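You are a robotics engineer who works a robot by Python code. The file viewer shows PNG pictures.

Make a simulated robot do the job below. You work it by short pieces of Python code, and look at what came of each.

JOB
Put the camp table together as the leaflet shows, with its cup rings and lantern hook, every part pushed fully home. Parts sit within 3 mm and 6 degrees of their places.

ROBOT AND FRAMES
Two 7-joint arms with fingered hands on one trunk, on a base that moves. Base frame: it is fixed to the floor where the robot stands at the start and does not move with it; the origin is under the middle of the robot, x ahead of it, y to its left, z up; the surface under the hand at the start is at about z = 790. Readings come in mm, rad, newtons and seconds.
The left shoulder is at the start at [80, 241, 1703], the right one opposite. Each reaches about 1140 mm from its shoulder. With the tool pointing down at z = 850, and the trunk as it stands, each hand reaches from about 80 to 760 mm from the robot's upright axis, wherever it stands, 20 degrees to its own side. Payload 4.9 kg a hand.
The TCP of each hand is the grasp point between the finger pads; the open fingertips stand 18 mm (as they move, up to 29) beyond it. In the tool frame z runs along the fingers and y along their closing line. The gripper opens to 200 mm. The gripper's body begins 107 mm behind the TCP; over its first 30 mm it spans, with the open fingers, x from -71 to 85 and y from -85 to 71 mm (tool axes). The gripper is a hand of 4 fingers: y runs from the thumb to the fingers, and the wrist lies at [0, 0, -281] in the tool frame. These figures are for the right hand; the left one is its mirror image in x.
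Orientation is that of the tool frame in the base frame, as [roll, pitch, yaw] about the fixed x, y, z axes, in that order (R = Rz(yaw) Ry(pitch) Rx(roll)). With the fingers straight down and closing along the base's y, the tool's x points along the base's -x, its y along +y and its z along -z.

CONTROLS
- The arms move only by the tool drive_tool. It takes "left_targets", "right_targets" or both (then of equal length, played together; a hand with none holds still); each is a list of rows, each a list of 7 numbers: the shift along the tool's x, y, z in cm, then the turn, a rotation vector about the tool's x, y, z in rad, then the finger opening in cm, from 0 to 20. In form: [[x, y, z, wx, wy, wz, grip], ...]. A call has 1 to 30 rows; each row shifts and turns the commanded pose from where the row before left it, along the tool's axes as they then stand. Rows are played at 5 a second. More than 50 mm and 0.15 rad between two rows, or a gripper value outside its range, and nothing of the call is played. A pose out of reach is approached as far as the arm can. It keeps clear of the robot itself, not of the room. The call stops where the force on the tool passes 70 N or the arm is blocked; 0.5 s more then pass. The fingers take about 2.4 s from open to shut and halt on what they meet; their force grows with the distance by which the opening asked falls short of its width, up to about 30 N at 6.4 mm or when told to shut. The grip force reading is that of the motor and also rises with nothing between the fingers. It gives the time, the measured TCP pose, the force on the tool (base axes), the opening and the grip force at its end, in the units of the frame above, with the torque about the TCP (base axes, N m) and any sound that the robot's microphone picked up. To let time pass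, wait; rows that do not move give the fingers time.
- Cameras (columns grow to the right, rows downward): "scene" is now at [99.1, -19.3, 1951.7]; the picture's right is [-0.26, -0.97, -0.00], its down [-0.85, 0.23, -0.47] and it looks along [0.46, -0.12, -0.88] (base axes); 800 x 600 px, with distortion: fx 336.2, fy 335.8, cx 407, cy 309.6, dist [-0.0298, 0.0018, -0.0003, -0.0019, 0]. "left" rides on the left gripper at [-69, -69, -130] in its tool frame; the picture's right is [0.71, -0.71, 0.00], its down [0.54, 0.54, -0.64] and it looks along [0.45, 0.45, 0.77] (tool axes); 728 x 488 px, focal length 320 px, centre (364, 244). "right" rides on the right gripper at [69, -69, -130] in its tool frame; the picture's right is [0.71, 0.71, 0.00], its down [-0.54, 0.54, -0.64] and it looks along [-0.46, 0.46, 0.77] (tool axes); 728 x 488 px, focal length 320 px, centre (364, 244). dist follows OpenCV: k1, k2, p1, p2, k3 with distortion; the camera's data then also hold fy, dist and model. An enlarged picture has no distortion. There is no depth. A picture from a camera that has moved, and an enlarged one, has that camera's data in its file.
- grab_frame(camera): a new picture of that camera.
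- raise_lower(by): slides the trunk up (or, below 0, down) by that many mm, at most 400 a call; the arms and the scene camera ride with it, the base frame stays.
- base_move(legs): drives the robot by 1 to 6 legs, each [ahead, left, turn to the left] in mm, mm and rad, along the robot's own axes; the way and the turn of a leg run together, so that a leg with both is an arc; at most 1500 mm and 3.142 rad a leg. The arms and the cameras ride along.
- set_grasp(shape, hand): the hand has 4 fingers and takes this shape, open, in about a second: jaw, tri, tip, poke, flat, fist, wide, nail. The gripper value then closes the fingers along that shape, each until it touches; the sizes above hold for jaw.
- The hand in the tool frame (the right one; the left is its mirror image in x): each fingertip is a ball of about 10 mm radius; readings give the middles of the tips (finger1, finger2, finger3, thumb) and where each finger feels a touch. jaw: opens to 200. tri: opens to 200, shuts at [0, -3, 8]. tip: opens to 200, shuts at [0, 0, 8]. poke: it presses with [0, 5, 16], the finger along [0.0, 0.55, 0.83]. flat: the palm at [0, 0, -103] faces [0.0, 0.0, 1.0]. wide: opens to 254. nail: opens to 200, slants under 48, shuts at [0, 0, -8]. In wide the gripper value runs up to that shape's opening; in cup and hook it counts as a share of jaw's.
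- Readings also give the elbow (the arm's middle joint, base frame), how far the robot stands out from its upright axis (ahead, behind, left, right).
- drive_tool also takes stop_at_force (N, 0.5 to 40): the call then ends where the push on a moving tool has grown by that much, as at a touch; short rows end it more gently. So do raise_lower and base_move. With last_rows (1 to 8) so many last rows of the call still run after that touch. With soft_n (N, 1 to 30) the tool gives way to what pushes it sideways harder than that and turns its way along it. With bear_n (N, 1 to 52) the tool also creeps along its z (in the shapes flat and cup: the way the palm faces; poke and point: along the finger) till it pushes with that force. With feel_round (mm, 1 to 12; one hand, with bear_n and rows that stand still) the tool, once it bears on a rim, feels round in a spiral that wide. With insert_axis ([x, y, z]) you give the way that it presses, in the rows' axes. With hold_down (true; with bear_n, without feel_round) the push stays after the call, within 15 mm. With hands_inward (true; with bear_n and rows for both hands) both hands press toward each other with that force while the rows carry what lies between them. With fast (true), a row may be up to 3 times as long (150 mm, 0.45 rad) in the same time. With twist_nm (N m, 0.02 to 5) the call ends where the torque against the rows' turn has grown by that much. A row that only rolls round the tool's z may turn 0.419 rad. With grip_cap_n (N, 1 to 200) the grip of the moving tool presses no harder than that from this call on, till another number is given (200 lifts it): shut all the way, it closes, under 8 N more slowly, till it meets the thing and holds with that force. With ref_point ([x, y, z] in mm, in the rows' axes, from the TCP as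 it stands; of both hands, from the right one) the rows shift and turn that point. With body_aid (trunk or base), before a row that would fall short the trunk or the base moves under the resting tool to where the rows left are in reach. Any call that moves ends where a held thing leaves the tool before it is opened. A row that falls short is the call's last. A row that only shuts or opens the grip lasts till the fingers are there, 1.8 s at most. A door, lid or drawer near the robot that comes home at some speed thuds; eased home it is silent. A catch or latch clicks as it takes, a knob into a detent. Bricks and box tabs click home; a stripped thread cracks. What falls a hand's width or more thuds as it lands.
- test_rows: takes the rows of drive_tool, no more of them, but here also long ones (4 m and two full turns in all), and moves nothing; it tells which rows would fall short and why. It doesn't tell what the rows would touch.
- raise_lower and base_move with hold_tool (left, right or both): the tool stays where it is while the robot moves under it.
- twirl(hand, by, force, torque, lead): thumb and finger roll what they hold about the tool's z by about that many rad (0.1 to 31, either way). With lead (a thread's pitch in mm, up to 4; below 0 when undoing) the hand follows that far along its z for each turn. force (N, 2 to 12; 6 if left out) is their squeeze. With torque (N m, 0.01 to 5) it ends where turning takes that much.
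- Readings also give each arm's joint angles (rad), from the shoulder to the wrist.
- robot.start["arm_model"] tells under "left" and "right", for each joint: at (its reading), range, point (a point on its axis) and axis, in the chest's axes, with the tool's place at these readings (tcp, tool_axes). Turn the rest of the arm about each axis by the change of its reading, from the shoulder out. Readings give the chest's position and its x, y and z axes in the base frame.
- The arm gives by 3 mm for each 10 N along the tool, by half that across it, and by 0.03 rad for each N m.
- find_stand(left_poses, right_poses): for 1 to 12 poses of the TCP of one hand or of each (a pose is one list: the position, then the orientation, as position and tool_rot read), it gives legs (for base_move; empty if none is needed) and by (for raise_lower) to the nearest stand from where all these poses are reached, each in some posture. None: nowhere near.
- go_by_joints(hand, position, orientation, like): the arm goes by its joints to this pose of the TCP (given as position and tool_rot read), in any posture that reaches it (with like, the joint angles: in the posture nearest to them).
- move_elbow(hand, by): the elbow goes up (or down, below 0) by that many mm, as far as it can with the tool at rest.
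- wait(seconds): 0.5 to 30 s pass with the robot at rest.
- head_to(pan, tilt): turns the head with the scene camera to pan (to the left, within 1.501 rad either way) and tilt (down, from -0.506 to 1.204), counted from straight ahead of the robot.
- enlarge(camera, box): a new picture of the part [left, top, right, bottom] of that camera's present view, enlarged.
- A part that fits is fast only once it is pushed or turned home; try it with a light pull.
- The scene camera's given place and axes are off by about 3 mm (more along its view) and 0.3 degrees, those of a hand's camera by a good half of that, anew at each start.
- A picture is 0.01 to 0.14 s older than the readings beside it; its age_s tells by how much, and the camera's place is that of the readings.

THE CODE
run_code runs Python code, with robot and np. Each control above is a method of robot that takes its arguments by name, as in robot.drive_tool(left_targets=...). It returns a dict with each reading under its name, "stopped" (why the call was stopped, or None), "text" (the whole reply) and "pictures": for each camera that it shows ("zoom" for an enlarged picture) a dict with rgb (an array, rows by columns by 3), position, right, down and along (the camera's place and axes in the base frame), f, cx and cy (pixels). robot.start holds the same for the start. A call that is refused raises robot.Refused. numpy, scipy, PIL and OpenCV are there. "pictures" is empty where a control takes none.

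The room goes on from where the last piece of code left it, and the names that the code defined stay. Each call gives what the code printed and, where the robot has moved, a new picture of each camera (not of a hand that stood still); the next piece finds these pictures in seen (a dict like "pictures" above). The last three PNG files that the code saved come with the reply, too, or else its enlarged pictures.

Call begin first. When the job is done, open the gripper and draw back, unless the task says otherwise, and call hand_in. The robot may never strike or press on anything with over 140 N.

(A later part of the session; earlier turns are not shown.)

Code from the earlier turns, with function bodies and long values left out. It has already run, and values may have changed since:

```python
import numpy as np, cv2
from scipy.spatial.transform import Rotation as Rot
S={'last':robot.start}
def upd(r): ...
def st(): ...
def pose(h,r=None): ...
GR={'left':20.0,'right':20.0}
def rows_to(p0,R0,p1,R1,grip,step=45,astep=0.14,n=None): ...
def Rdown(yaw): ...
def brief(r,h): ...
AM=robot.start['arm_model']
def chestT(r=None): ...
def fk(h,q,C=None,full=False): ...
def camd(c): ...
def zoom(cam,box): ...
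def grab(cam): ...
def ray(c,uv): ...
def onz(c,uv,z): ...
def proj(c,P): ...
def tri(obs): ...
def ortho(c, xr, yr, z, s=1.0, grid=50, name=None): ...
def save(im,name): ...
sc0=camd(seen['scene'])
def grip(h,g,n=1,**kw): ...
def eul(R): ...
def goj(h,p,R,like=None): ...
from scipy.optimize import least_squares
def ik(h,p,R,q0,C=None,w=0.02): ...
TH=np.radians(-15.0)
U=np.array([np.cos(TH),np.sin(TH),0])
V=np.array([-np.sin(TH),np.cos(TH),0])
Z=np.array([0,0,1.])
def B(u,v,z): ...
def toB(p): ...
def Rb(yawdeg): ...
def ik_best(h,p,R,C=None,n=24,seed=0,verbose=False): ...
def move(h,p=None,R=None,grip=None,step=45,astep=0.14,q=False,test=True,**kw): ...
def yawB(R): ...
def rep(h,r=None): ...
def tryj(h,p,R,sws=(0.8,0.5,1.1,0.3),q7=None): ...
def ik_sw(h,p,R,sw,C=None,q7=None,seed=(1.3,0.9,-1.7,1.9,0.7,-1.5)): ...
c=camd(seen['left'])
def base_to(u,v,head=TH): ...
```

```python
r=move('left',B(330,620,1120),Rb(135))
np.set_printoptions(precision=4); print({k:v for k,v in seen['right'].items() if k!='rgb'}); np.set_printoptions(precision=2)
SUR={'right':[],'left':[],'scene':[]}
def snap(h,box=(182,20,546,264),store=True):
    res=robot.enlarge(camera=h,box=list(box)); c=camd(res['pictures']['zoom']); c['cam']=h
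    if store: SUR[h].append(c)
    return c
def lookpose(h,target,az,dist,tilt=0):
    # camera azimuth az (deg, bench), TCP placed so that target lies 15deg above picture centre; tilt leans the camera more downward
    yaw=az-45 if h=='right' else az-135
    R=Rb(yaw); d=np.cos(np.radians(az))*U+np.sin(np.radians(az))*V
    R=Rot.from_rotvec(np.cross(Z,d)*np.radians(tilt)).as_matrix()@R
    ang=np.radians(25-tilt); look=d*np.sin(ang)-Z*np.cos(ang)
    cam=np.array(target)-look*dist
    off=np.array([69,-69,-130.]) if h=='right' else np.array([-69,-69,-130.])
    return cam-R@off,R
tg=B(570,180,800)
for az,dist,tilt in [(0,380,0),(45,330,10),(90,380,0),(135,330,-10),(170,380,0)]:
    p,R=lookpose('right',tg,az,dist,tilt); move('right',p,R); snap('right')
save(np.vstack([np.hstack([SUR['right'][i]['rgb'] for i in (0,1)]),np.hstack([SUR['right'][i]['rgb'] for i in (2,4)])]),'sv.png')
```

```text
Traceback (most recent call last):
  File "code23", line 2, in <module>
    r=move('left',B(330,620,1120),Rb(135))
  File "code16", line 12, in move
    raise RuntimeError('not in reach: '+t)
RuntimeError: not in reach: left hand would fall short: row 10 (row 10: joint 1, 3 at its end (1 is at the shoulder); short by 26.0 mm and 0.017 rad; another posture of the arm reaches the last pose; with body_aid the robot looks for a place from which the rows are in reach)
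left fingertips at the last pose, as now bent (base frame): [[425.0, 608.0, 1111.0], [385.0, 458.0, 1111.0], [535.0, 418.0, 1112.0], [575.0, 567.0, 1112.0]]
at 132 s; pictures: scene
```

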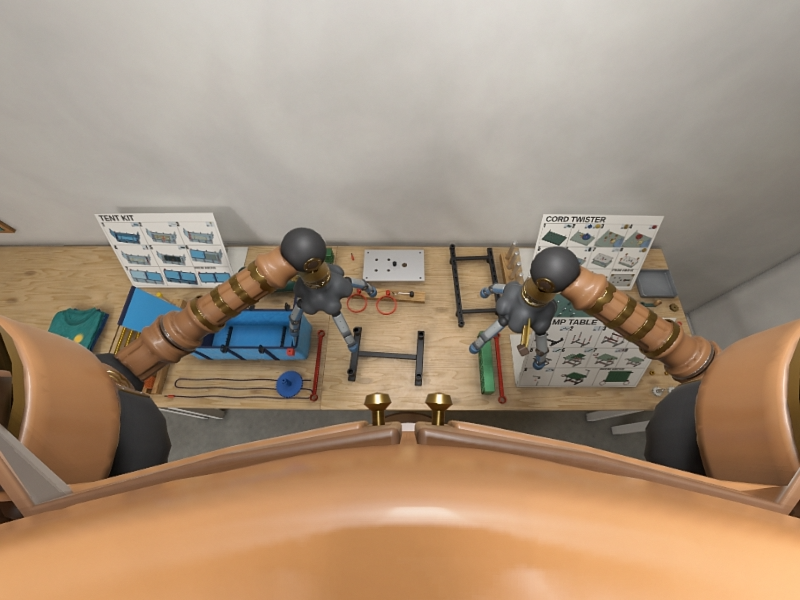

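```python
PARKL=B(460,600,1170)
r=move('left',PARKL,Rb(135))
np.set_printoptions(precision=4); print({k:v for k,v in seen['right'].items() if k!='rgb'}); np.set_printoptions(precision=2)
SUR={'right':[],'left':[],'scene':[]}
def snap(h,box=(182,20,546,264),store=True):
    res=robot.enlarge(camera=h,box=list(box)); c=camd(res['pictures']['zoom']); c['cam']=h
    if store: SUR[h].append(c)
    return c
def lookpose(h,target,az,dist,tilt=0):
    yaw=az-45 if h=='right' else az-135
    R=Rb(yaw); d=np.cos(np.radians(az))*U+np.sin(np.radians(az))*V
    R=Rot.from_rotvec(np.cross(Z,d)*np.radians(tilt)).as_matrix()@R
    ang=np.radians(25-tilt); look=d*np.sin(ang)-Z*np.cos(ang)
    cam=np.array(target)-look*dist
    off=np.array([69,-69,-130.]) if h=='right' else np.array([-69,-69,-130.])
    return cam-R@off,R
tg=B(570,180,800)
for az,dist,tilt in [(0,380,0),(45,330,10),(90,380,0),(135,330,-10),(170,380,0)]:
    p,R=lookpose('right',tg,az,dist,tilt)
    try: move('right',p,R); snap('right')
    except RuntimeError as e: print(e)
def sheet(cs,name,n=2):
    ims=[c['rgb'] if isinstance(c,dict) else c for c in cs]
    while len(ims)%n: ims.append(ims[0]*0)
    save(np.vstack([np.hstack(ims[i:i+n]) for i in range(0,len(ims),n)]),name)
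sheet(SUR['right'][:4],'sv.png')
```

```text
left B [ 462.1  598.7 1170.4] yaw 134.9 zdir [0.001, -0.003, -1.0] F [ 0.7 -0.8 -0.2] T [ 0.06 -0.02  0.  ] w 199.6 gf 0.0 q [1.86, 1.42, -2.19, 2.28, 1.02, -1.22, -1.8] 
{'position': array([ 387.8, -243.6, 1289.8]), 'right': array([ 0.4973,  0.8675, -0.004 ]), 'down': array([ 0.6672, -0.3796,  0.6408]), 'along': array([ 0.5545, -0.3213, -0.7677]), 'f': 319.7, 'cx': 364.0, 'cy': 244.0, 'age_s': 0.042}
right B [ 507.8  181.2 1014.6] yaw -45.0 zdir [-0.001, -0.004, -1.0] F [0.5 0.4 0.5] T [ 0.01 -0.03 -0.04] w 199.9 gf 0.1 q [0.71, 0.38, -1.88, 1.83, 0.36, -1.7, 0.46] 
right B [561.  168.1 973.1] yaw 0.5 zdir [-0.122, -0.121, -0.985] F [-0.3  0.8  0.4] T [ 0.03 -0.01 -0.01] w 199.9 gf 0.0 q [0.36, 0.6, -1.7, 1.53, 0.68, -1.61, -0.27] 
right B [ 570.9  116.4 1016.2] yaw 45.3 zdir [-0.003, 0.004, -1.0] F [ 0.8 -0.1 -0.2] T [-0.01  0.03  0.02] w 199.9 gf 0.1 q [0.6, 0.83, -2.02, 1.82, 0.73, -1.42, -0.89] 
right B [619.3 131.1 959. ] yaw 90.5 zdir [-0.123, 0.122, -0.985] F [ 0.3 -0.2  0.4] T [0.01 0.   0.  ] w 199.9 gf 0.1 q [0.46, 0.94, -2.04, 1.53, 1.06, -1.08, -1.84] 
right B [ 632.1  169.5 1012.5] yaw 124.9 zdir [0.0, -0.003, -1.0] F [-0.5  0.3  0.2] T [0.01 0.03 0.01] w 199.9 gf 0.0 q [0.26, 1.1, -2.07, 1.61, 1.03, -1.15, -2.15]
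at 145 s; pictures: scene, right, left, sv.png
```

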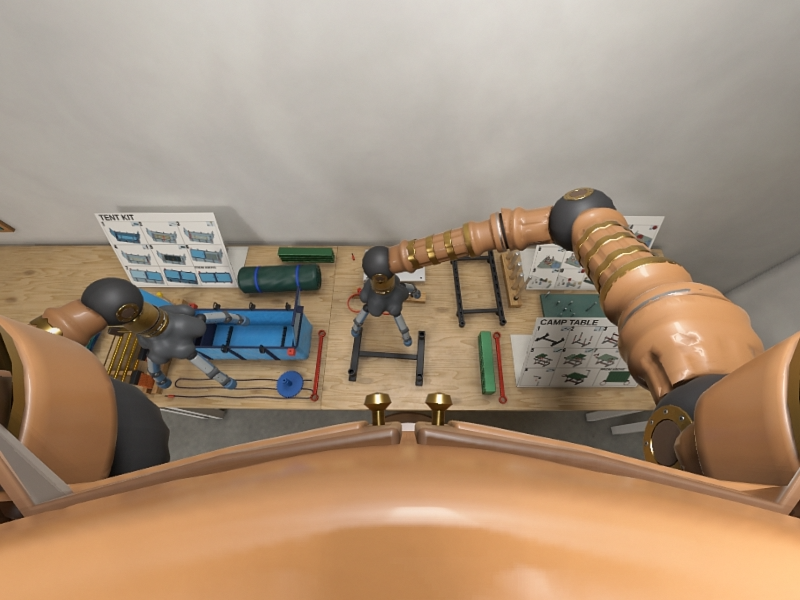

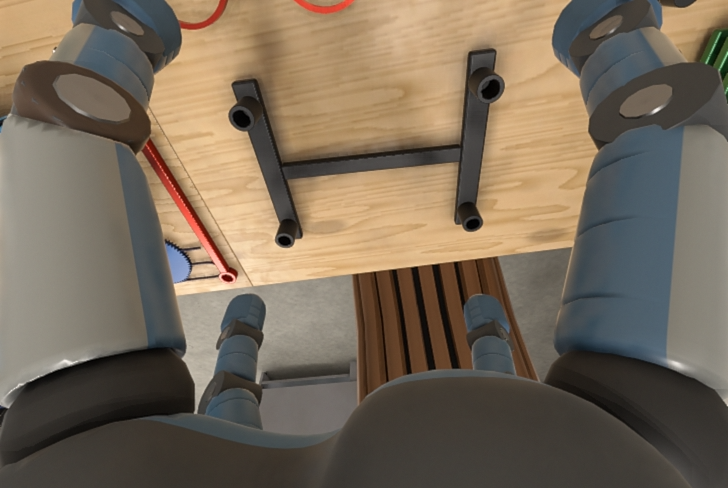

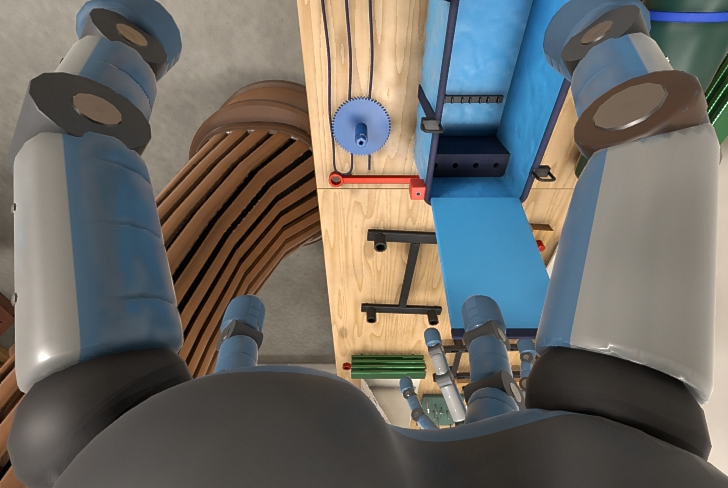

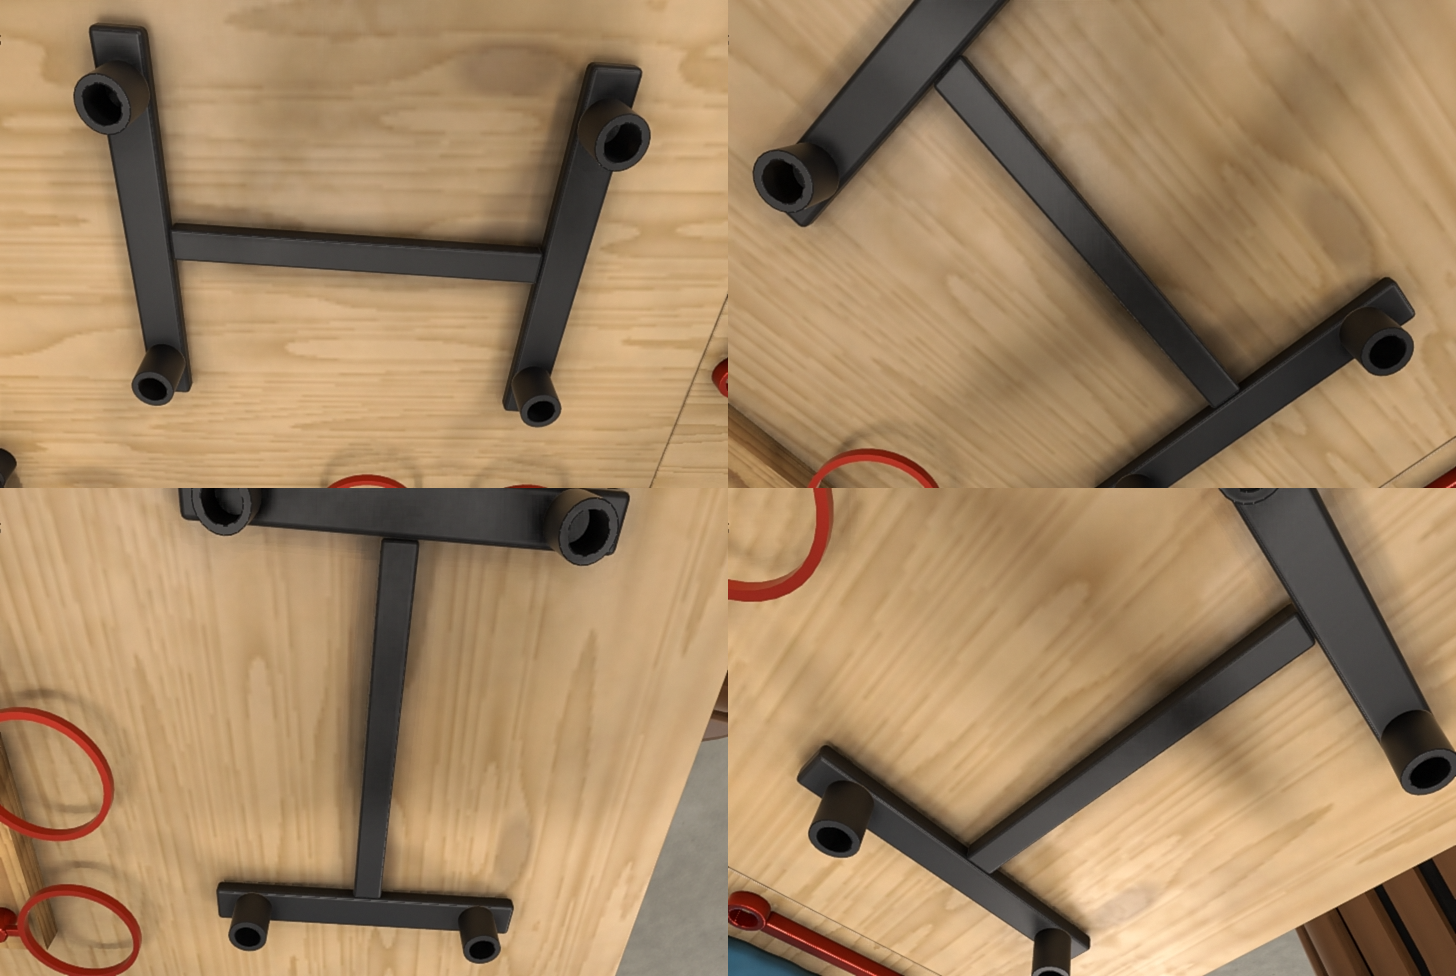

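```python
s=SUR['right']
obs={'FR':[(0,(103,101)),(2,(587,42)),(3,(700,285))],'FL':[(0,(622,141)),(1,(660,352)),(2,(481,462))],'BR':[(0,(152,387)),(1,(53,180)),(2,(222,17))],'BL':[(0,(540,411)),(2,(247,449)),(3,(108,350))]}
SK={}
for k,o in obs.items():
    P,e=tri([(s[i],uv) for i,uv in o]);SK[k]=P;print(k,toB(P),e)
for a,b in [('FR','FL'),('BR','BL'),('FR','BR'),('FL','BL')]:print(a,b,np.linalg.norm(SK[a]-SK[b]))
def orthoB(c,ur,vr,z,s=2.0,grid=0,name=None):
    H=int(round((ur[1]-ur[0])*s));W=int(round((vr[1]-vr[0])*s))
    UU,VV=np.meshgrid(ur[1]-np.arange(H)/s,vr[1]-np.arange(W)/s,indexing='ij')
    P=UU.reshape(-1,1)*U+VV.reshape(-1,1)*V+z*Z
    uv=proj(c,P).astype(np.float32)
    uv[((P-c['p'])@c['R'][:,2])<=0]=-10
    im=cv2.remap(np.ascontiguousarray(c['rgb']),uv[:,0].reshape(H,W),uv[:,1].reshape(H,W),cv2.INTER_CUBIC)
    if grid:
        ov=im.copy();us=np.arange(np.ceil(ur[0]/grid)*grid,ur[1],grid);vs=np.arange(np.ceil(vr[0]/grid)*grid,vr[1],grid)
        for x in us: v=int(round((ur[1]-x)*s));cv2.line(ov,(0,v),(W,v),(0,255,255),1)
        for y in vs: u=int(round((vr[1]-y)*s));cv2.line(ov,(u,0),(u,H),(0,255,255),1)
        im=cv2.addWeighted(im,0.7,ov,0.3,0)
        for x in us: v=int(round((ur[1]-x)*s));cv2.putText(im,str(int(x)),(2,v-2),0,0.4,(0,0,255),1)
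        for y in vs: u=int(round((vr[1]-y)*s));cv2.putText(im,str(int(y)),(u+2,12),0,0.4,(0,0,255),1)
    if name: save(im,name)
    return im
```

```text
FR [474.98  61.98 826.72] [0.88, 0.15, 0.75]
FL [491.08 297.4  829.22] [0.13, 0.32, 0.4]
BR [627.87  52.15 830.28] [1.32, 2.14, 1.19]
BL [644.77 286.62 827.93] [0.93, 1.04, 1.81]
FR FL 235.9844235852664
BR BL 235.09495153900727
FR BR 153.24878667720284
FL BL 154.06896026276812
at 145 s; pictures: none, as the robot has not moved
```

```python
for tg,az,dist,tilt in [(B(600,0,790),90,400,0),(B(680,0,790),20,420,10),(B(700,-30,790),-40,440,0),(B(680,30,790),-90,420,0)]:
    p,R=lookpose('right',tg,az,dist,tilt)
    try: move('right',p,R); snap('right')
    except RuntimeError as e: print(e)
sheet(SUR['right'][5:],'sv.png')
```

```text
right B [ 599.7  -72.  1024.4] yaw 44.8 zdir [-0.0, 0.003, -1.0] F [ 0.1  0.1 -0.5] T [-0.01  0.01  0.03] w 199.9 gf 0.0 q [1.01, 1.02, -2.2, 1.94, 0.8, -1.29, -1.11] 
right B [ 646.2  -11.5 1049.3] yaw -24.7 zdir [-0.167, -0.061, -0.984] F [-0.4  0.7  0.3] T [-0.01  0.02 -0.01] w 199.9 gf 0.1 q [0.84, 0.71, -1.76, 1.73, 0.8, -1.71, -0.14] 
right B [ 631.4   25.9 1059.9] yaw -85.1 zdir [0.004, -0.002, -1.0] F [-0.1  0.1  0.1] T [ 0.02 -0.05  0.01] w 199.9 gf 0.0 q [1.04, 0.41, -1.75, 1.88, 0.41, -1.78, 0.74] 
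right B [ 682.4  110.2 1040.8] yaw -134.7 zdir [0.002, 0.001, -1.0] F [-0.2  0.8 -0.6] T [-0.01  0.03  0.  ] w 199.9 gf 0.2 q [0.46, 0.34, -1.21, 1.64, 0.32, -1.75, 1.57]
at 154 s; pictures: scene, right, sv.png
```

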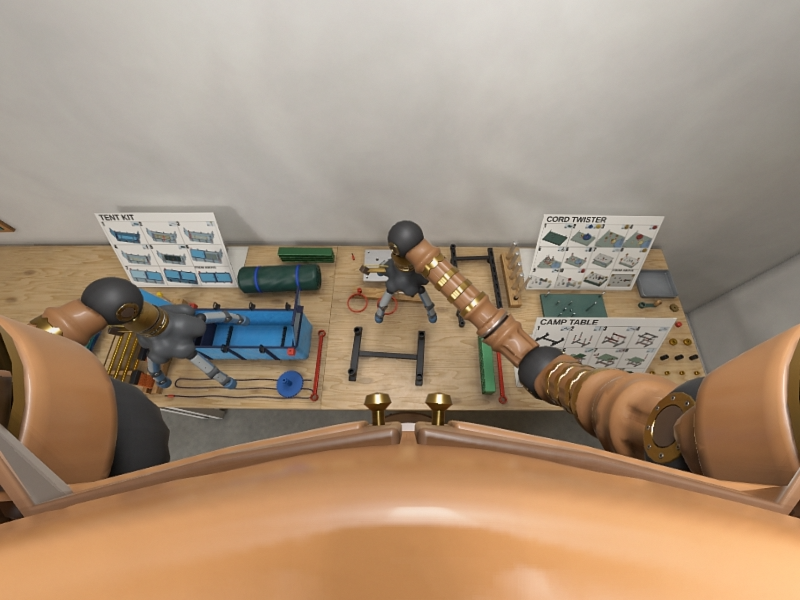

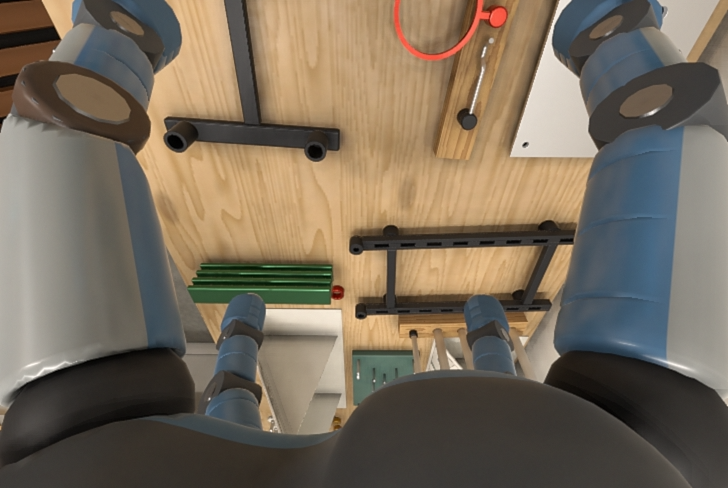

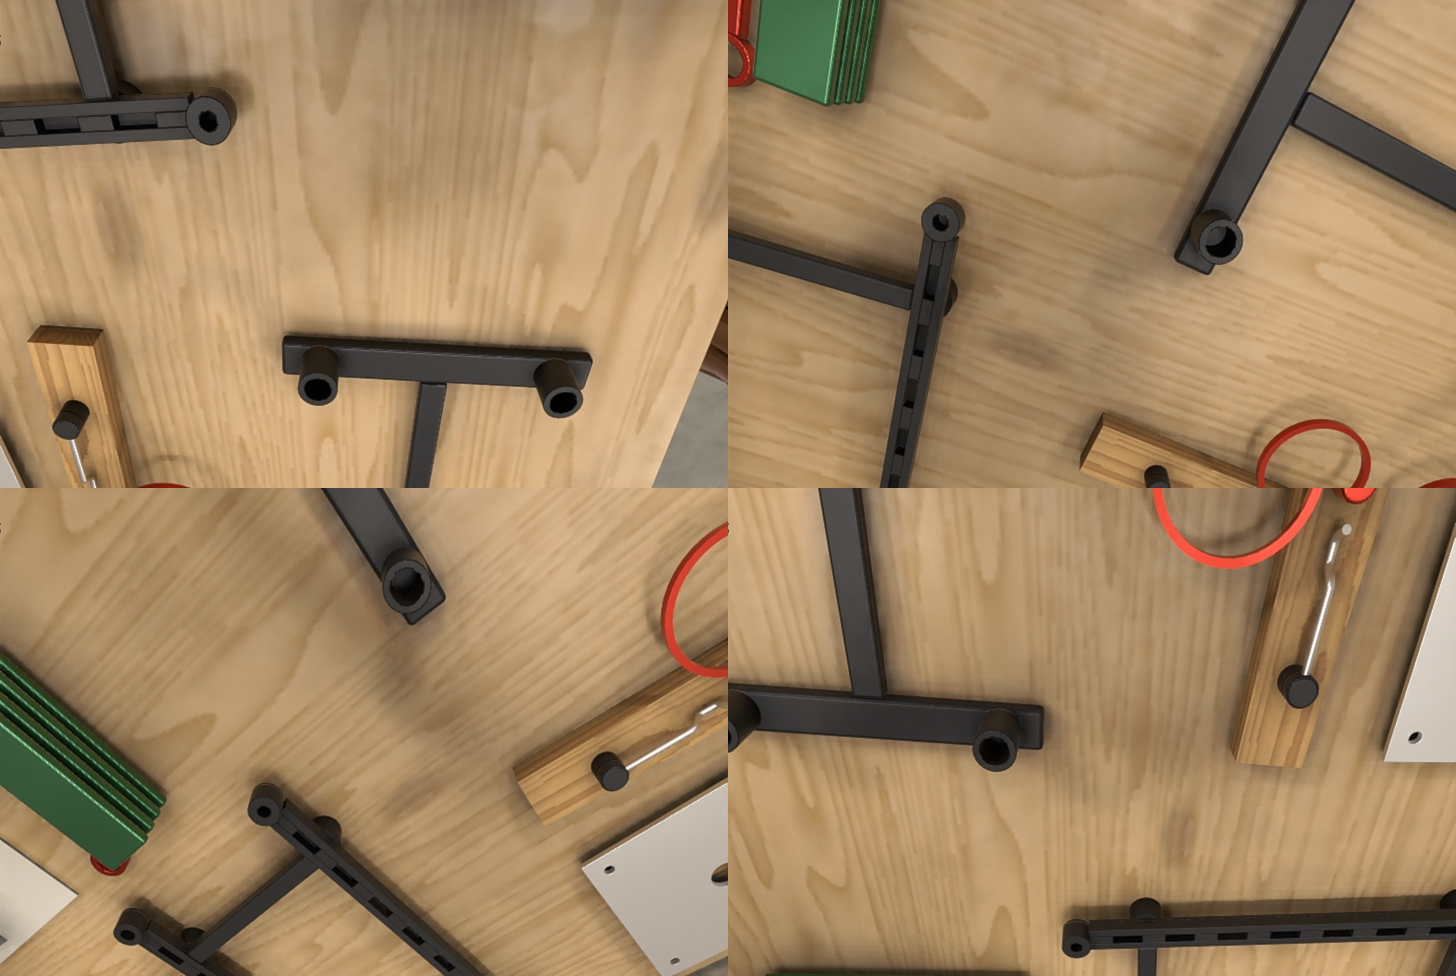

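```python
UR=(380,900);VR=(-250,420);SC=2.0
def woodprep(c,z=790):
    im=orthoB(c,UR,VR,z,SC).astype(np.float32)
    r_,g_,b_=im[...,0],im[...,1],im[...,2]
    m=((r_>90)&(g_/(r_+1)>0.7)&(g_/(r_+1)<0.97)&(b_/(r_+1)>0.35)&(b_/(r_+1)<0.86)).astype(np.uint8)
    m=cv2.erode(m,np.ones((7,7),np.uint8))
    g=np.log(b_+g_+5);hp=cv2.GaussianBlur(g,(0,0),1.2)-cv2.GaussianBlur(g,(0,0),6)
    return hp,m
def match(pa,pb,W=28,Sr=14,stepp=36):
    (a,ma),(b,mb)=pa,pb;out=[]
    ia=cv2.erode(ma,np.ones((2*W+9,2*W+9),np.uint8),borderValue=0);ib=cv2.erode(mb,np.ones((2*W+9,2*W+9),np.uint8),borderValue=0)
    ok=ia&ib
    for y in range(W+Sr,a.shape[0]-W-Sr,stepp):
        for x in range(W+Sr,a.shape[1]-W-Sr,stepp):
            if not ok[y,x]:continue
            t=a[y-W:y+W+1,x-W:x+W+1];s_=b[y-W-Sr:y+W+Sr+1,x-W-Sr:x+W+Sr+1]
            cc=cv2.matchTemplate(s_,t,cv2.TM_CCOEFF_NORMED);j,i=np.unravel_index(cc.argmax(),cc.shape)
            if cc[j,i]<0.75 or min(i,j)<2 or max(i,j)>2*Sr-2:continue
            gx=(cc[j,i+1]-cc[j,i-1])/2;gy=(cc[j+1,i]-cc[j-1,i])/2
            Hm=-np.array([[cc[j,i+1]-2*cc[j,i]+cc[j,i-1],(cc[j+1,i+1]-cc[j+1,i-1]-cc[j-1,i+1]+cc[j-1,i-1])/4],[0,cc[j+1,i]-2*cc[j,i]+cc[j-1,i]]]);Hm[1,0]=Hm[0,1]
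            ev=np.linalg.eigvalsh(Hm)
            if ev[0]<0.004:continue
            d=np.linalg.solve(Hm,[gx,gy])
            if np.abs(d).max()>1:continue
            out.append((x,y,x+i-Sr+d[0],y+j-Sr+d[1],ev[0]))
    return np.array(out).reshape(-1,5)
def o2w(x,y,z=790): return (UR[1]-y[:,None]/SC)*U+(VR[1]-x[:,None]/SC)*V+z*Z
def corr(c,x):
    d=dict(c);d['p']=c['p']+c['R']@x[:3];d['R']=c['R']@Rot.from_rotvec(x[3:6]/1000).as_matrix()
    if len(x)>6: d['f']=c['f']*(1+x[6]/1000);d['fy']=c['fy']*(1+x[6]/1000)
    return d
def onz_many(c,uv,z):
    n=np.stack([(uv[:,0]-c['cx'])/c['f'],(uv[:,1]-c['cy'])/c['fy'],np.ones(len(uv))],1)@c['R'].T
    return c['p']+n*((z-c['p'][2])/n[:,2:3])
def allmatch(cs):
    pr=[woodprep(c) for c in cs];M=[]
    for i in range(len(cs)):
        for j in range(i+1,len(cs)):
            m=match(pr[i],pr[j])
            if len(m)>=3: M.append((i,j,proj(cs[i],o2w(m[:,0],m[:,1])),proj(cs[j],o2w(m[:,2],m[:,3]))))
    return M
def ba(cs,M,sp=0.3,sr=1.0,names=('right',)):
    n=len(cs);k=len(names)
    def cams(x): return [corr(corr(c,x[1+7*names.index(c['cam']):8+7*names.index(c['cam'])]),x[1+7*k+6*i:7+7*k+6*i]) for i,c in enumerate(cs)]
    def f(x):
        C=cams(x);res=[]
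        for i,j,a,b in M:
            d=(onz_many(C[i],a,790+x[0])-onz_many(C[j],b,790+x[0]))[:,:2].ravel()/0.25
            res.append(np.sign(d)*np.sqrt(2*(np.sqrt(1+d*d)-1)))
        res.append(x[1:1+7*k]/np.tile([2,2,2,4,4,4,3],k));res.append(x[1+7*k:]/np.tile([sp]*3+[sr]*3,n));res.append([x[0]/10])
        return np.concatenate(res)
    s=least_squares(f,np.zeros(1+7*k+6*n));x=s.x;C=cams(x)
    e=np.concatenate([np.linalg.norm((onz_many(C[i],a,790+x[0])-onz_many(C[j],b,790+x[0])),axis=1) for i,j,a,b in M])
    cov=np.linalg.inv(s.jac.T@s.jac);sd=np.sqrt(np.diag(cov))
    print('z',790+x[0],'+-',sd[0],'med err',np.median(e),'n',len(e))
    for a in range(k):print(names[a],x[1+7*a:8+7*a],'+-',sd[1+7*a:8+7*a])
    print(x[1+7*k:].reshape(-1,6))
    return x,C
cs=SUR['right'];M=allmatch(cs);print([(i,j,len(a)) for i,j,a,b in M])
x,C=ba(cs,M)
```

```text
[(0, 1, 76), (0, 2, 75), (0, 5, 55), (0, 6, 67), (0, 7, 39), (0, 8, 3), (1, 2, 70), (1, 3, 25), (1, 4, 50), (1, 5, 24), (1, 6, 37), (2, 3, 60), (2, 4, 67), (2, 5, 35), (2, 6, 42), (3, 4, 67), (3, 5, 18), (3, 6, 9), (4, 5, 40), (5, 6, 92), (5, 8, 3), (6, 7, 100), (6, 8, 73), (7, 8, 102)]
z 790.8359060602322 +- 1.1202044150714916 med err 0.09870091036116012 n 1229
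right [-0.9   2.44  2.79 -1.5  -0.47 -2.6   1.82] +- [0.19 0.7  0.87 0.4  0.82 0.93 0.52]
[[ 0.28  0.11  0.07 -0.36 -0.42 -0.55]
 [ 0.48 -0.29 -0.14  1.14  0.01 -0.57]
 [-0.21 -0.84 -0.23  1.37 -0.24 -0.89]
 [-0.15  0.31 -0.74 -2.46  0.59  0.67]
 [-0.71 -0.43  0.26 -0.13  0.19 -0.87]
 [ 0.34  0.19  0.06  0.27  0.63 -0.28]
 [ 0.38 -0.12  0.07  0.57  0.38  0.92]
 [ 0.47  0.56  0.77  0.69 -0.59 -0.09]
 [-0.91  0.56 -0.05 -1.17 -0.57  1.49]]
at 154 s; pictures: none, as the robot has not moved
```

```python
CAL={'right':x[1:8].copy(),'left':np.zeros(7),'scene':np.zeros(7)}
def cal(c): return corr(c,CAL[c['cam']])
def zat(h,P,half=40,store=False,aspect=None):
    # zoom on world point P; half = half width in px of the normal picture
    c=cur(h); uv=proj(c,P).mean(0); W,H=(800,600) if h=='scene' else (728,488)
    hh=half*H/W
    u0=np.clip(uv[0],half,W-half);v0=np.clip(uv[1],hh,H-hh)
    z=camd(robot.enlarge(camera=h,box=[int(round(u0-half)),int(round(v0-hh)),int(round(u0+half)),int(round(v0+hh))])['pictures']['zoom']);z['cam']=h
    return cal(z)
def cur(h):
    c=grab(h);c['cam']=h;return cal(c)
RK=[]
for p,yaw in [(B(740,-80,1060),-135),(B(700,-170,1090),-75),(B(880,-90,1060),-160)]:
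    move('right',p,Rb(yaw)); snap('right'); RK.append(zat('right',B(870,-297,900),110))
sheet(RK,'sv.png')
```

```text
right B [ 738.9  -79.2 1060.8] yaw -135.0 zdir [0.005, -0.0, -1.0] F [-0.5 -0.3  0.1] T [0.01 0.02 0.  ] w 199.9 gf 0.1 q [0.85, 0.35, -1.22, 1.68, 0.34, -1.79, 1.22] 
right B [ 698.6 -169.8 1090.4] yaw -74.7 zdir [0.002, 0.004, -1.0] F [ 0.4  0.2 -0.5] T [0.04 0.01 0.  ] w 199.9 gf 0.1 q [1.28, 0.51, -1.59, 1.85, 0.52, -1.8, 0.19] 
right B [ 881.6  -92.2 1057.4] yaw -160.4 zdir [-0.003, -0.005, -1.0] F [ 0.1 -1.  -0.5] T [0.01 0.02 0.03] w 199.9 gf 0.1 q [0.44, 0.64, -0.9, 1.2, 0.48, -1.62, 1.61]
at 161 s; pictures: scene, right, sv.png
```

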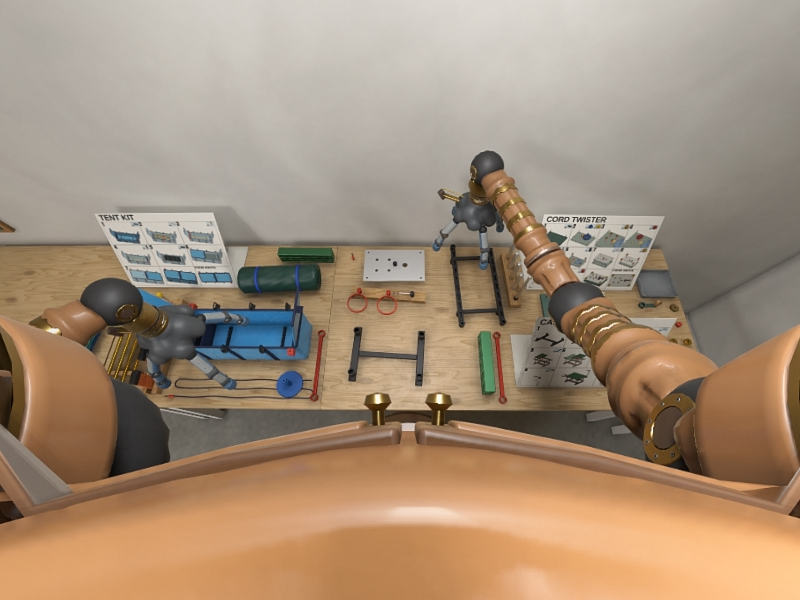

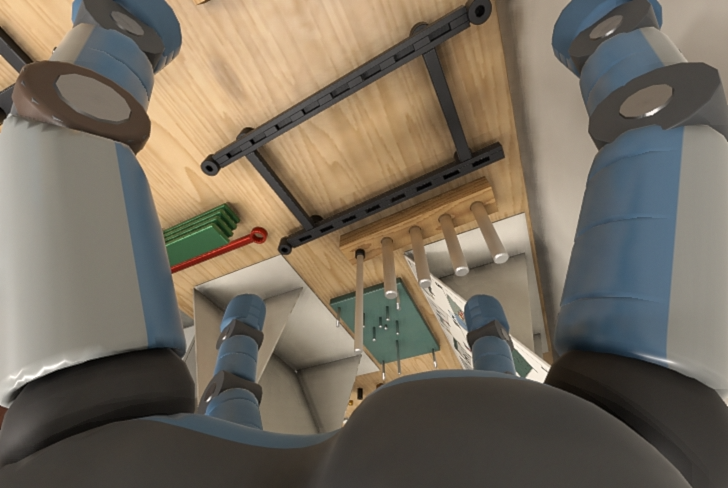

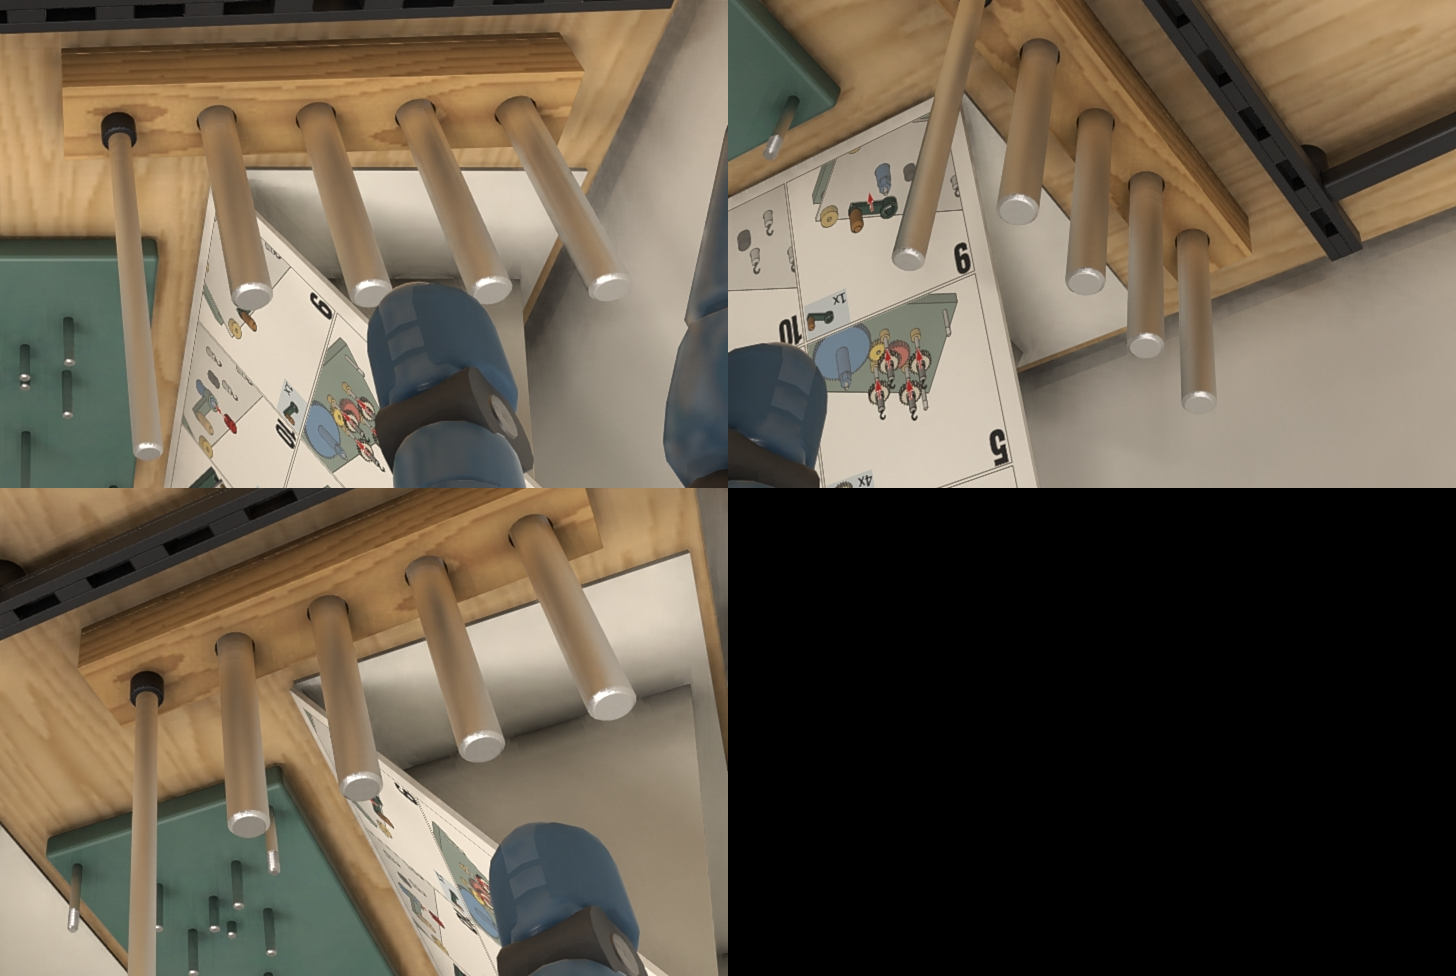

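```python
o={'L1':[(253,296),(1018-728,210),(248,825-488)],'L2':[(371,294),(1086-728,282),(362,788-488)],'L3':[(491,291),(1147-728,346),(482,747-488)],'L4':[(609,288),(1199-728,402),(612,705-488)],'P':[(149,452),(908-728,260),None]}
LT={}
for k,v in o.items():
    P,e=tri([(RK[i],uv) for i,uv in enumerate(v) if uv]);LT[k]=P;print(k,toB(P),e)
o={'L1':[(217,119),(1039-728,52),(235,646-488)],'L2':[(316,116),(1095-728,121),(328,610-488)],'L3':[(416,113),(1146-728,183),(426,571-488)],'L4':[(516,110),(1193-728,240),(531,530-488)],
 'leafcorner':[(213,172),(962-728,93),(291,682-488)],'leaf base back':[(589,171),None,(690,553-488)],'rackcorner':[(62,84),None,(78,668-488)],'rackc2':[(585,71),(1252-728,252),None]}
for k,v in o.items():
    P,e=tri([(RK[i],uv) for i,uv in enumerate(v) if uv]);print(k,toB(P),e)
# leaflets from scene views
sc1=camd(seen['scene'])
for k,a,b in [('twister TL',(506,214),(543,214)),('twister TR',(621,214),(664,216)),('camp TL',(497,304),(536,318)),('tent TR',(201,213),(214,212))]:
    P,e=tri([(sc0,a),(sc1,b)]);print(k,toB(P),e)
# wall plane sweep between two right views
def wallimg(c,u,vr=(-330,-100),zr=(800,1000),s=1.5):
    VV,ZZ=np.meshgrid(np.arange(vr[0],vr[1],1/s),np.arange(zr[0],zr[1],1/s))
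    P=u*U+VV.reshape(-1,1)*V+ZZ.reshape(-1,1)*Z;uv=proj(c,P).astype(np.float32)
    return cv2.remap(np.ascontiguousarray(c['rgb']),uv[:,0].reshape(VV.shape),uv[:,1].reshape(VV.shape),cv2.INTER_LINEAR)
best=[]
for u in range(1000,1120,8):
    a,b=[wallimg(c,u,(-300,500),(1150,1750),0.3).astype(np.float32).sum(2) for c in (sc0,sc1)]
    hp=lambda g:cv2.GaussianBlur(g,(0,0),1.5)-cv2.GaussianBlur(g,(0,0),6)
    a=hp(a);b=hp(b);m=(abs(a)<6)&(abs(b)<6)
    best.append((u,round(float(np.corrcoef(a[m],b[m])[0,1]),3)))
print(best)
```

```text
L1 [ 820.83 -297.54  926.98] [0.78, 0.38, 0.52]
L2 [ 865.66 -296.14  926.91] [0.38, 0.4, 0.46]
L3 [ 910.28 -293.89  927.15] [0.46, 0.41, 0.25]
L4 [ 954.81 -293.09  926.45] [0.48, 0.62, 0.45]
P [ 776.74 -300.51  990.96] [0.27, 0.27]
L1 [ 820.87 -298.6   821.45] [1.03, 0.87, 0.48]
L2 [ 865.77 -296.82  821.64] [0.93, 0.73, 0.48]
L3 [ 910.6  -294.74  821.86] [1.05, 0.73, 0.42]
L4 [ 955.42 -292.59  822.36] [0.81, 0.56, 0.32]
leafcorner [ 830.12 -351.39  800.21] [1.52, 1.94, 1.72]
leaf base back [1018.12 -351.64  800.41] [0.42, 0.42]
rackcorner [ 750.83 -278.64  822.41] [0.91, 0.91]
rackc2 [ 980.52 -271.23  820.18] [0.9, 0.9]
twister TL [ 985.65 -355.04 1043.27] [1.26, 1.26]
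twister TR [ 989.9  -784.54 1040.87] [1.43, 1.43]
camp TL [ 598.2  -266.91 1058.85] [0.74, 0.74]
tent TR [ 975.63  750.71 1059.58] [0.18, 0.18]
[(1000, 0.594), (1008, 0.611), (1016, 0.629), (1024, 0.645), (1032, 0.656), (1040, 0.657), (1048, 0.661), (1056, 0.661), (1064, 0.662), (1072, 0.659), (1080, 0.648), (1088, 0.634), (1096, 0.618), (1104, 0.593), (1112, 0.568)]
at 161 s; pictures: none, as the robot has not moved
```

```python
def tiltR(R,dirdeg,deg):
    # lean the tool so that its z (fingers) points 'deg' toward bench direction dirdeg
    d=np.cos(np.radians(dirdeg))*U+np.sin(np.radians(dirdeg))*V
    return Rot.from_rotvec(-np.cross(Z,d)*np.radians(deg)).as_matrix()@R
move('right',B(650,-20,1060),Rb(-90))
move('right',B(520,20,1050),Rb(0),grip=3)
move('left',B(500,400,1130),tiltR(Rb(135),-90,40))
def toolplane(c,h,s=2.5,name=None):
    p,R=pose(h);ax=R[:,0] if abs(R[:,0]@U)>0.7 else R[:,1]
    A,Zz=np.meshgrid(np.arange(-170,170,1/s),np.arange(-190,30,1/s))
    P=p+A.reshape(-1,1)*ax+Zz.reshape(-1,1)*R[:,2];uv=proj(c,P).astype(np.float32)
    im=cv2.remap(np.ascontiguousarray(c['rgb']),uv[:,0].reshape(A.shape),uv[:,1].reshape(A.shape),cv2.INTER_CUBIC);ov=im.copy()
    for a in range(-160,170,20): cv2.line(ov,(int((a+170)*s),0),(int((a+170)*s),im.shape[0]),(0,255,255),1)
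    for a in range(-180,30,20): cv2.line(ov,(0,int((a+190)*s)),(im.shape[1],int((a+190)*s)),(0,255,255),1)
    im=cv2.addWeighted(im,.75,ov,.25,0)
    for a in range(-160,170,40): cv2.putText(im,str(a),(int((a+170)*s),12),0,.45,(255,0,0),1)
    for a in range(-180,30,20): cv2.putText(im,str(a),(0,int((a+190)*s)),0,.45,(255,0,0),1)
    return im
ims=[]
def hshot(): ims.append(toolplane(zat('left',pose('right')[0]+70*Z,130),'right'))
hshot()
upd(robot.set_grasp(shape='tip',hand='right'));grip('right',3,2);hshot()
move('right',None,Rb(-90));grip('right',6,2);hshot()
upd(robot.set_grasp(shape='nail',hand='right'));grip('right',3.8,2);hshot()
sheet(ims,'hand.png')
```

```text
right B [ 647.1  -19.7 1062.2] yaw -89.8 zdir [0.001, 0.003, -1.0] F [-0.6 -0.2 -0.1] T [ 0.01  0.   -0.01] w 199.9 gf 0.1 q [1.2, 0.27, -1.69, 1.88, 0.29, -1.84, 0.57] 
right B [ 523.1   20.5 1048.7] yaw -0.2 zdir [0.004, -0.004, -1.0] F [-0.3 -0.2  0.2] T [-0.02  0.   -0.01] w 29.6 gf 0.0 q [1.09, 0.72, -2.19, 2.08, 0.56, -1.61, -0.31] 
left B [ 499.6  400.1 1130. ] yaw 127.7 zdir [0.0, -0.642, -0.767] F [ 0.2 -0.3  0.3] T [ 0.03  0.02 -0.01] w 199.6 gf 0.1 q [1.74, 1.26, -2.29, 2.07, 1.66, -0.88, -2.17] 
right B [ 522.8   20.8 1048.8] yaw -89.9 zdir [-0.007, 0.001, -1.0] F [-0.7  0.1 -0.4] T [-0.02 -0.04  0.  ] w 29.6 gf 0.1 q [1.44, 0.46, -2.26, 2.08, 0.36, -1.76, 0.95]
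at 183 s; pictures: scene, right, left, hand.png
```

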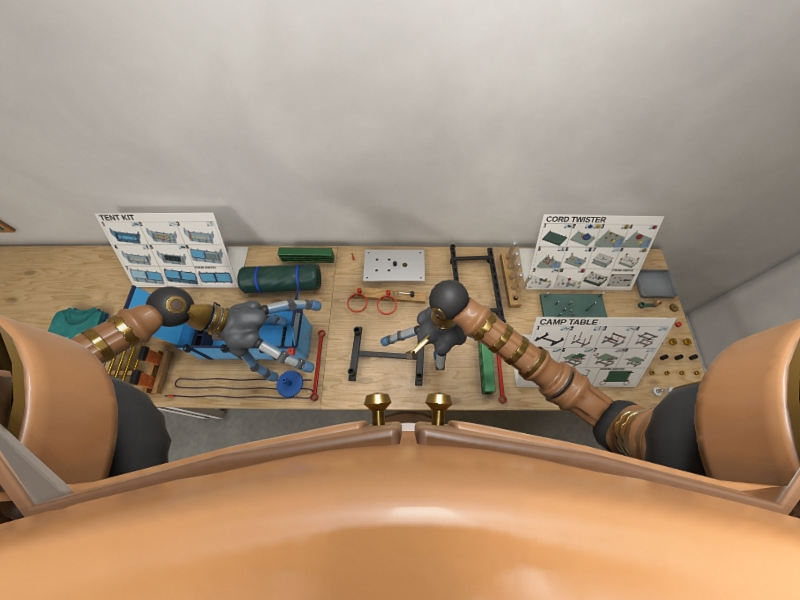

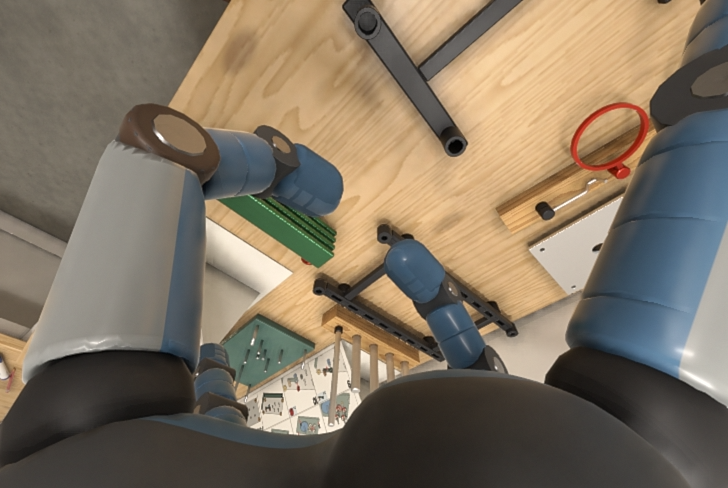

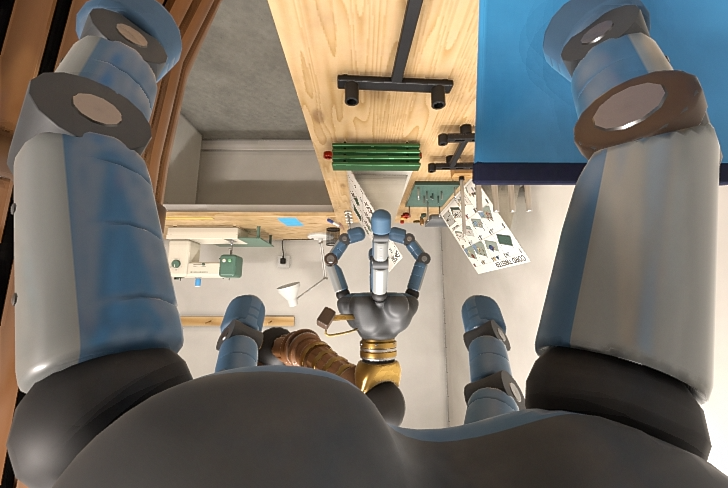

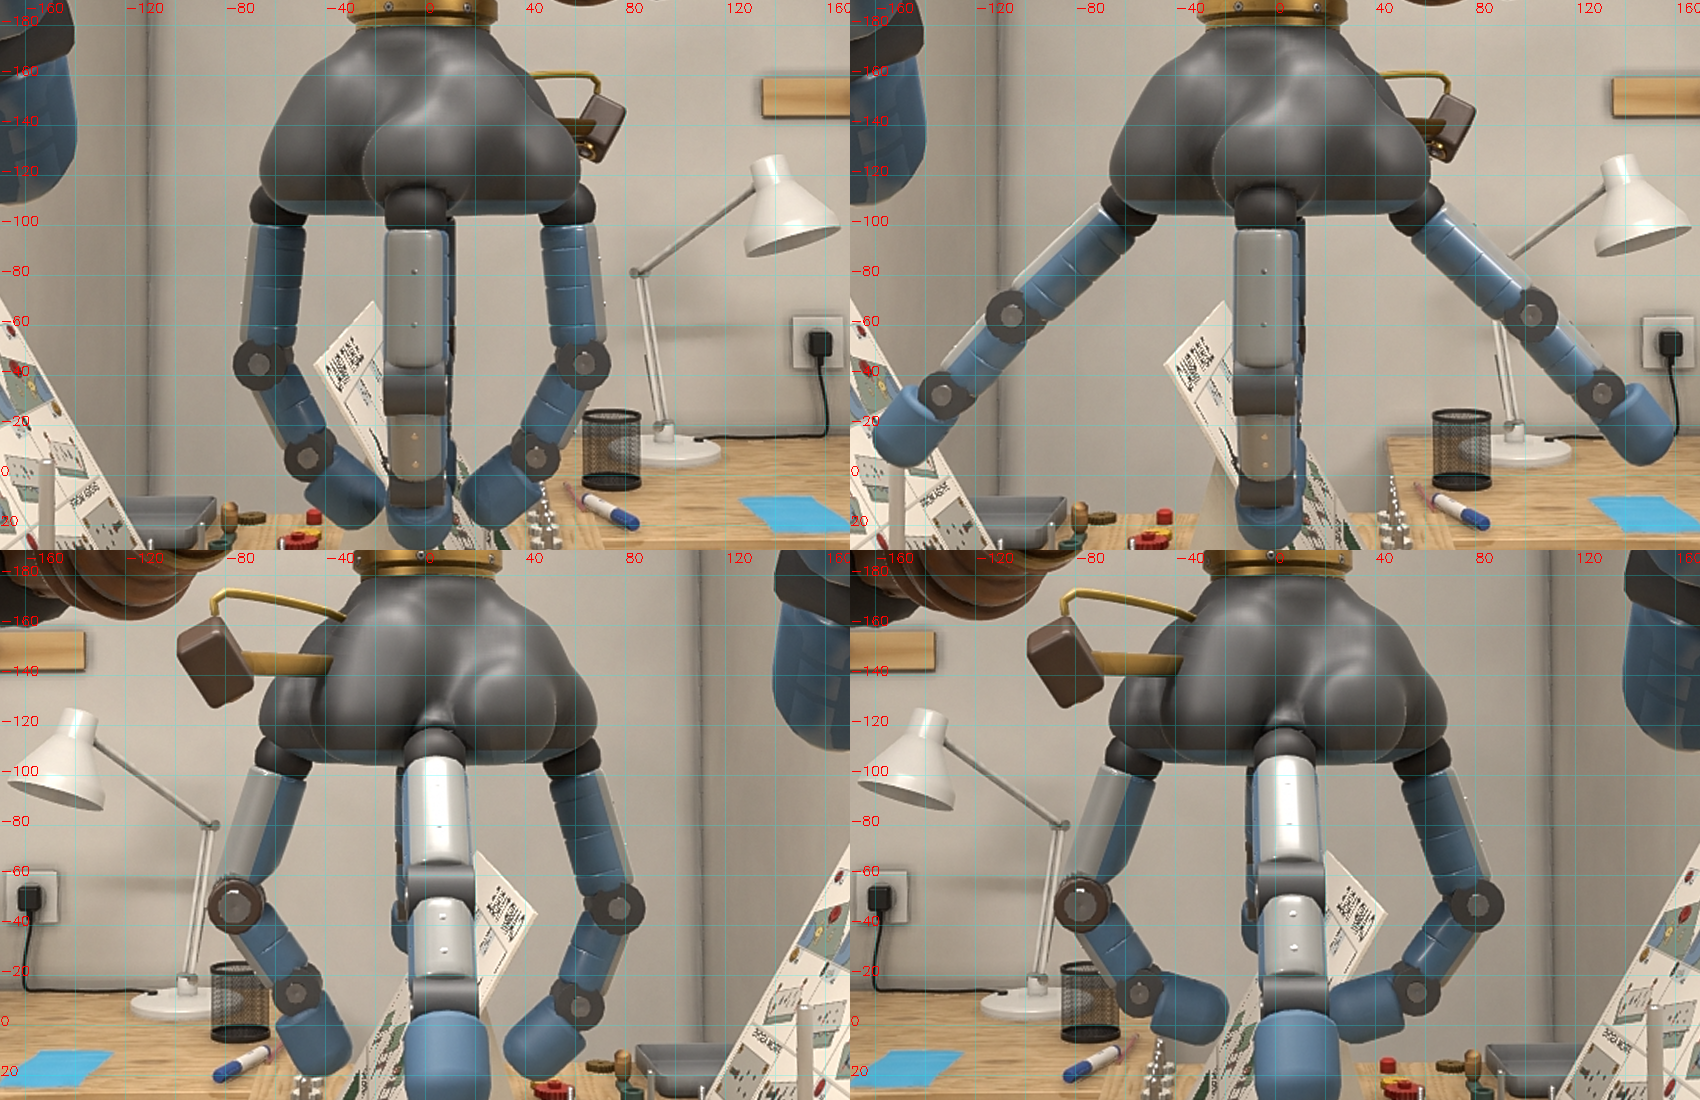

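```python
move('left',B(460,560,1190),Rb(135))
upd(robot.set_grasp(shape='jaw',hand='right'));GR['right']=20
def seg(a,b,r,n=5): return [[*(np.array(a)*(1-t)+np.array(b)*t),r] for t in np.linspace(0,1,n)]
def finger(d,op,spread=False):
    d=np.array(d,float)
    if spread: J=[(57,-108),(104,-64),(133,-33),(146,-13)]
    else: J=[(57,-108),(np.interp(op,[0,16,30,60,200],[56,60,64,76,100]),-45),(np.interp(op,[0,16,30,60,200],[33,39,45,57,108]),np.interp(op,[0,60,200],[-6,-10,-17])),(op/2+10,8)]
    P=[d*a+np.array([0,0,z]) for a,z in J]
    return seg(P[0],P[1],14,6)+seg(P[1],P[2],14,5)+seg(P[2],P[3],12,3)
def hand_sph(h,shape,op):
    s=[]
    for d in [(1,0,0),(-1,0,0)]: s+=finger(d,op,shape in('tip','nail'))
    for d in [(0,1,0),(0,-1,0)]: s+=finger(d,op)
    for d in [(1,0),(-1,0),(0,1),(0,-1)]: s+=[[46*d[0],46*d[1],-125,23]]
    s+=[[0,0,-140,50],[0,0,-190,32],[0,0,-230,36],[0,0,-281,55]]
    sg=1 if h=='right' else -1
    s+=[[73*sg,-73,-143,24],[65*sg,-65,-168,8],[50*sg,-50,-142,10]]
    return np.array(s)
def d_quad(P,o,a,b):
    la,lb=np.linalg.norm(a),np.linalg.norm(b);s=np.clip((P-o)@a/la**2,0,1);t=np.clip((P-o)@b/lb**2,0,1)
    return np.linalg.norm(P-(o+s[:,None]*a+t[:,None]*b),axis=1)
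def d_seg(P,a,b):
    t=np.clip((P-a)@(b-a)/((b-a)@(b-a)),0,1);return np.linalg.norm(P-(a+t[:,None]*(b-a)),axis=1)
def d_box(P,lo,hi):
    Q=np.stack([P@U,P@V,P[:,2]],1);return np.linalg.norm(np.maximum(np.maximum(np.array(lo)-Q,Q-np.array(hi)),0),axis=1)
OBS={'twister':lambda P:d_quad(P,B(828,-351,795),B(0,-430,0),B(160,0,260))-3,
     'camp':lambda P:d_quad(P,B(450,-270,795),B(0,-430,0),B(152,0,265))-3,
     'wall':lambda P:1042-P@U,
     'pole':lambda P:d_seg(P,B(777,-300.5,820),B(777,-300.5,986))-6}
def clear(h,p,R,shape,op,obs=None):
    s=hand_sph(h,shape,op);P=p+s[:,:3]@R.T
    return {k:round(float((f(P)-s[:,3]).min()),1) for k,f in (obs or OBS).items()}
for k in ['L1','L2','L3','L4']:
    for tl in [0,8,14]:
        out=[]
        for yaw in [-75,-60,-45,-30,-15]:
            R=tiltR(Rb(yaw),-90,tl);g=LT[k]-14*Z-8*R[:,2]
            m=min(min(clear('right',g+dz*Z,R,'jaw',op).values()) for dz,op in [(0,28),(20,28),(40,28)])
            out.append(m)
        print(k,tl,out)
```

```text
left B [ 458.7  559.1 1188.8] yaw 135.0 zdir [0.009, -0.001, -1.0] F [-0.8 -0.5 -0.2] T [0.01 0.   0.  ] w 199.6 gf 0.1 q [1.71, 1.57, -2.28, 2.38, 1.0, -1.1, -1.55] 
L1 0 [-11.4, -0.1, 10.9, 5.6, -5.6]
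L1 8 [-13.7, -2.4, 8.7, 7.4, -3.5]
L1 14 [-15.5, -5.2, 3.8, 7.8, -2.1]
L2 0 [9.9, 8.3, 4.7, 8.5, 14.4]
L2 8 [7.8, 12.2, 11.3, 16.4, 19.2]
L2 14 [7.4, 15.2, 15.2, 21.1, 23.0]
L3 0 [-15.1, -13.7, -4.5, 9.1, 0.5]
L3 8 [-7.8, -6.3, 3.7, 13.5, 4.4]
L3 14 [-1.8, -0.3, 9.6, 16.5, 7.7]
L4 0 [-15.4, -9.9, -0.2, -9.7, -15.7]
L4 8 [-9.4, 1.0, 8.9, -2.4, -12.4]
L4 14 [-4.8, 7.6, 13.4, 3.5, -5.5]
at 186 s; pictures: scene, right, left
```

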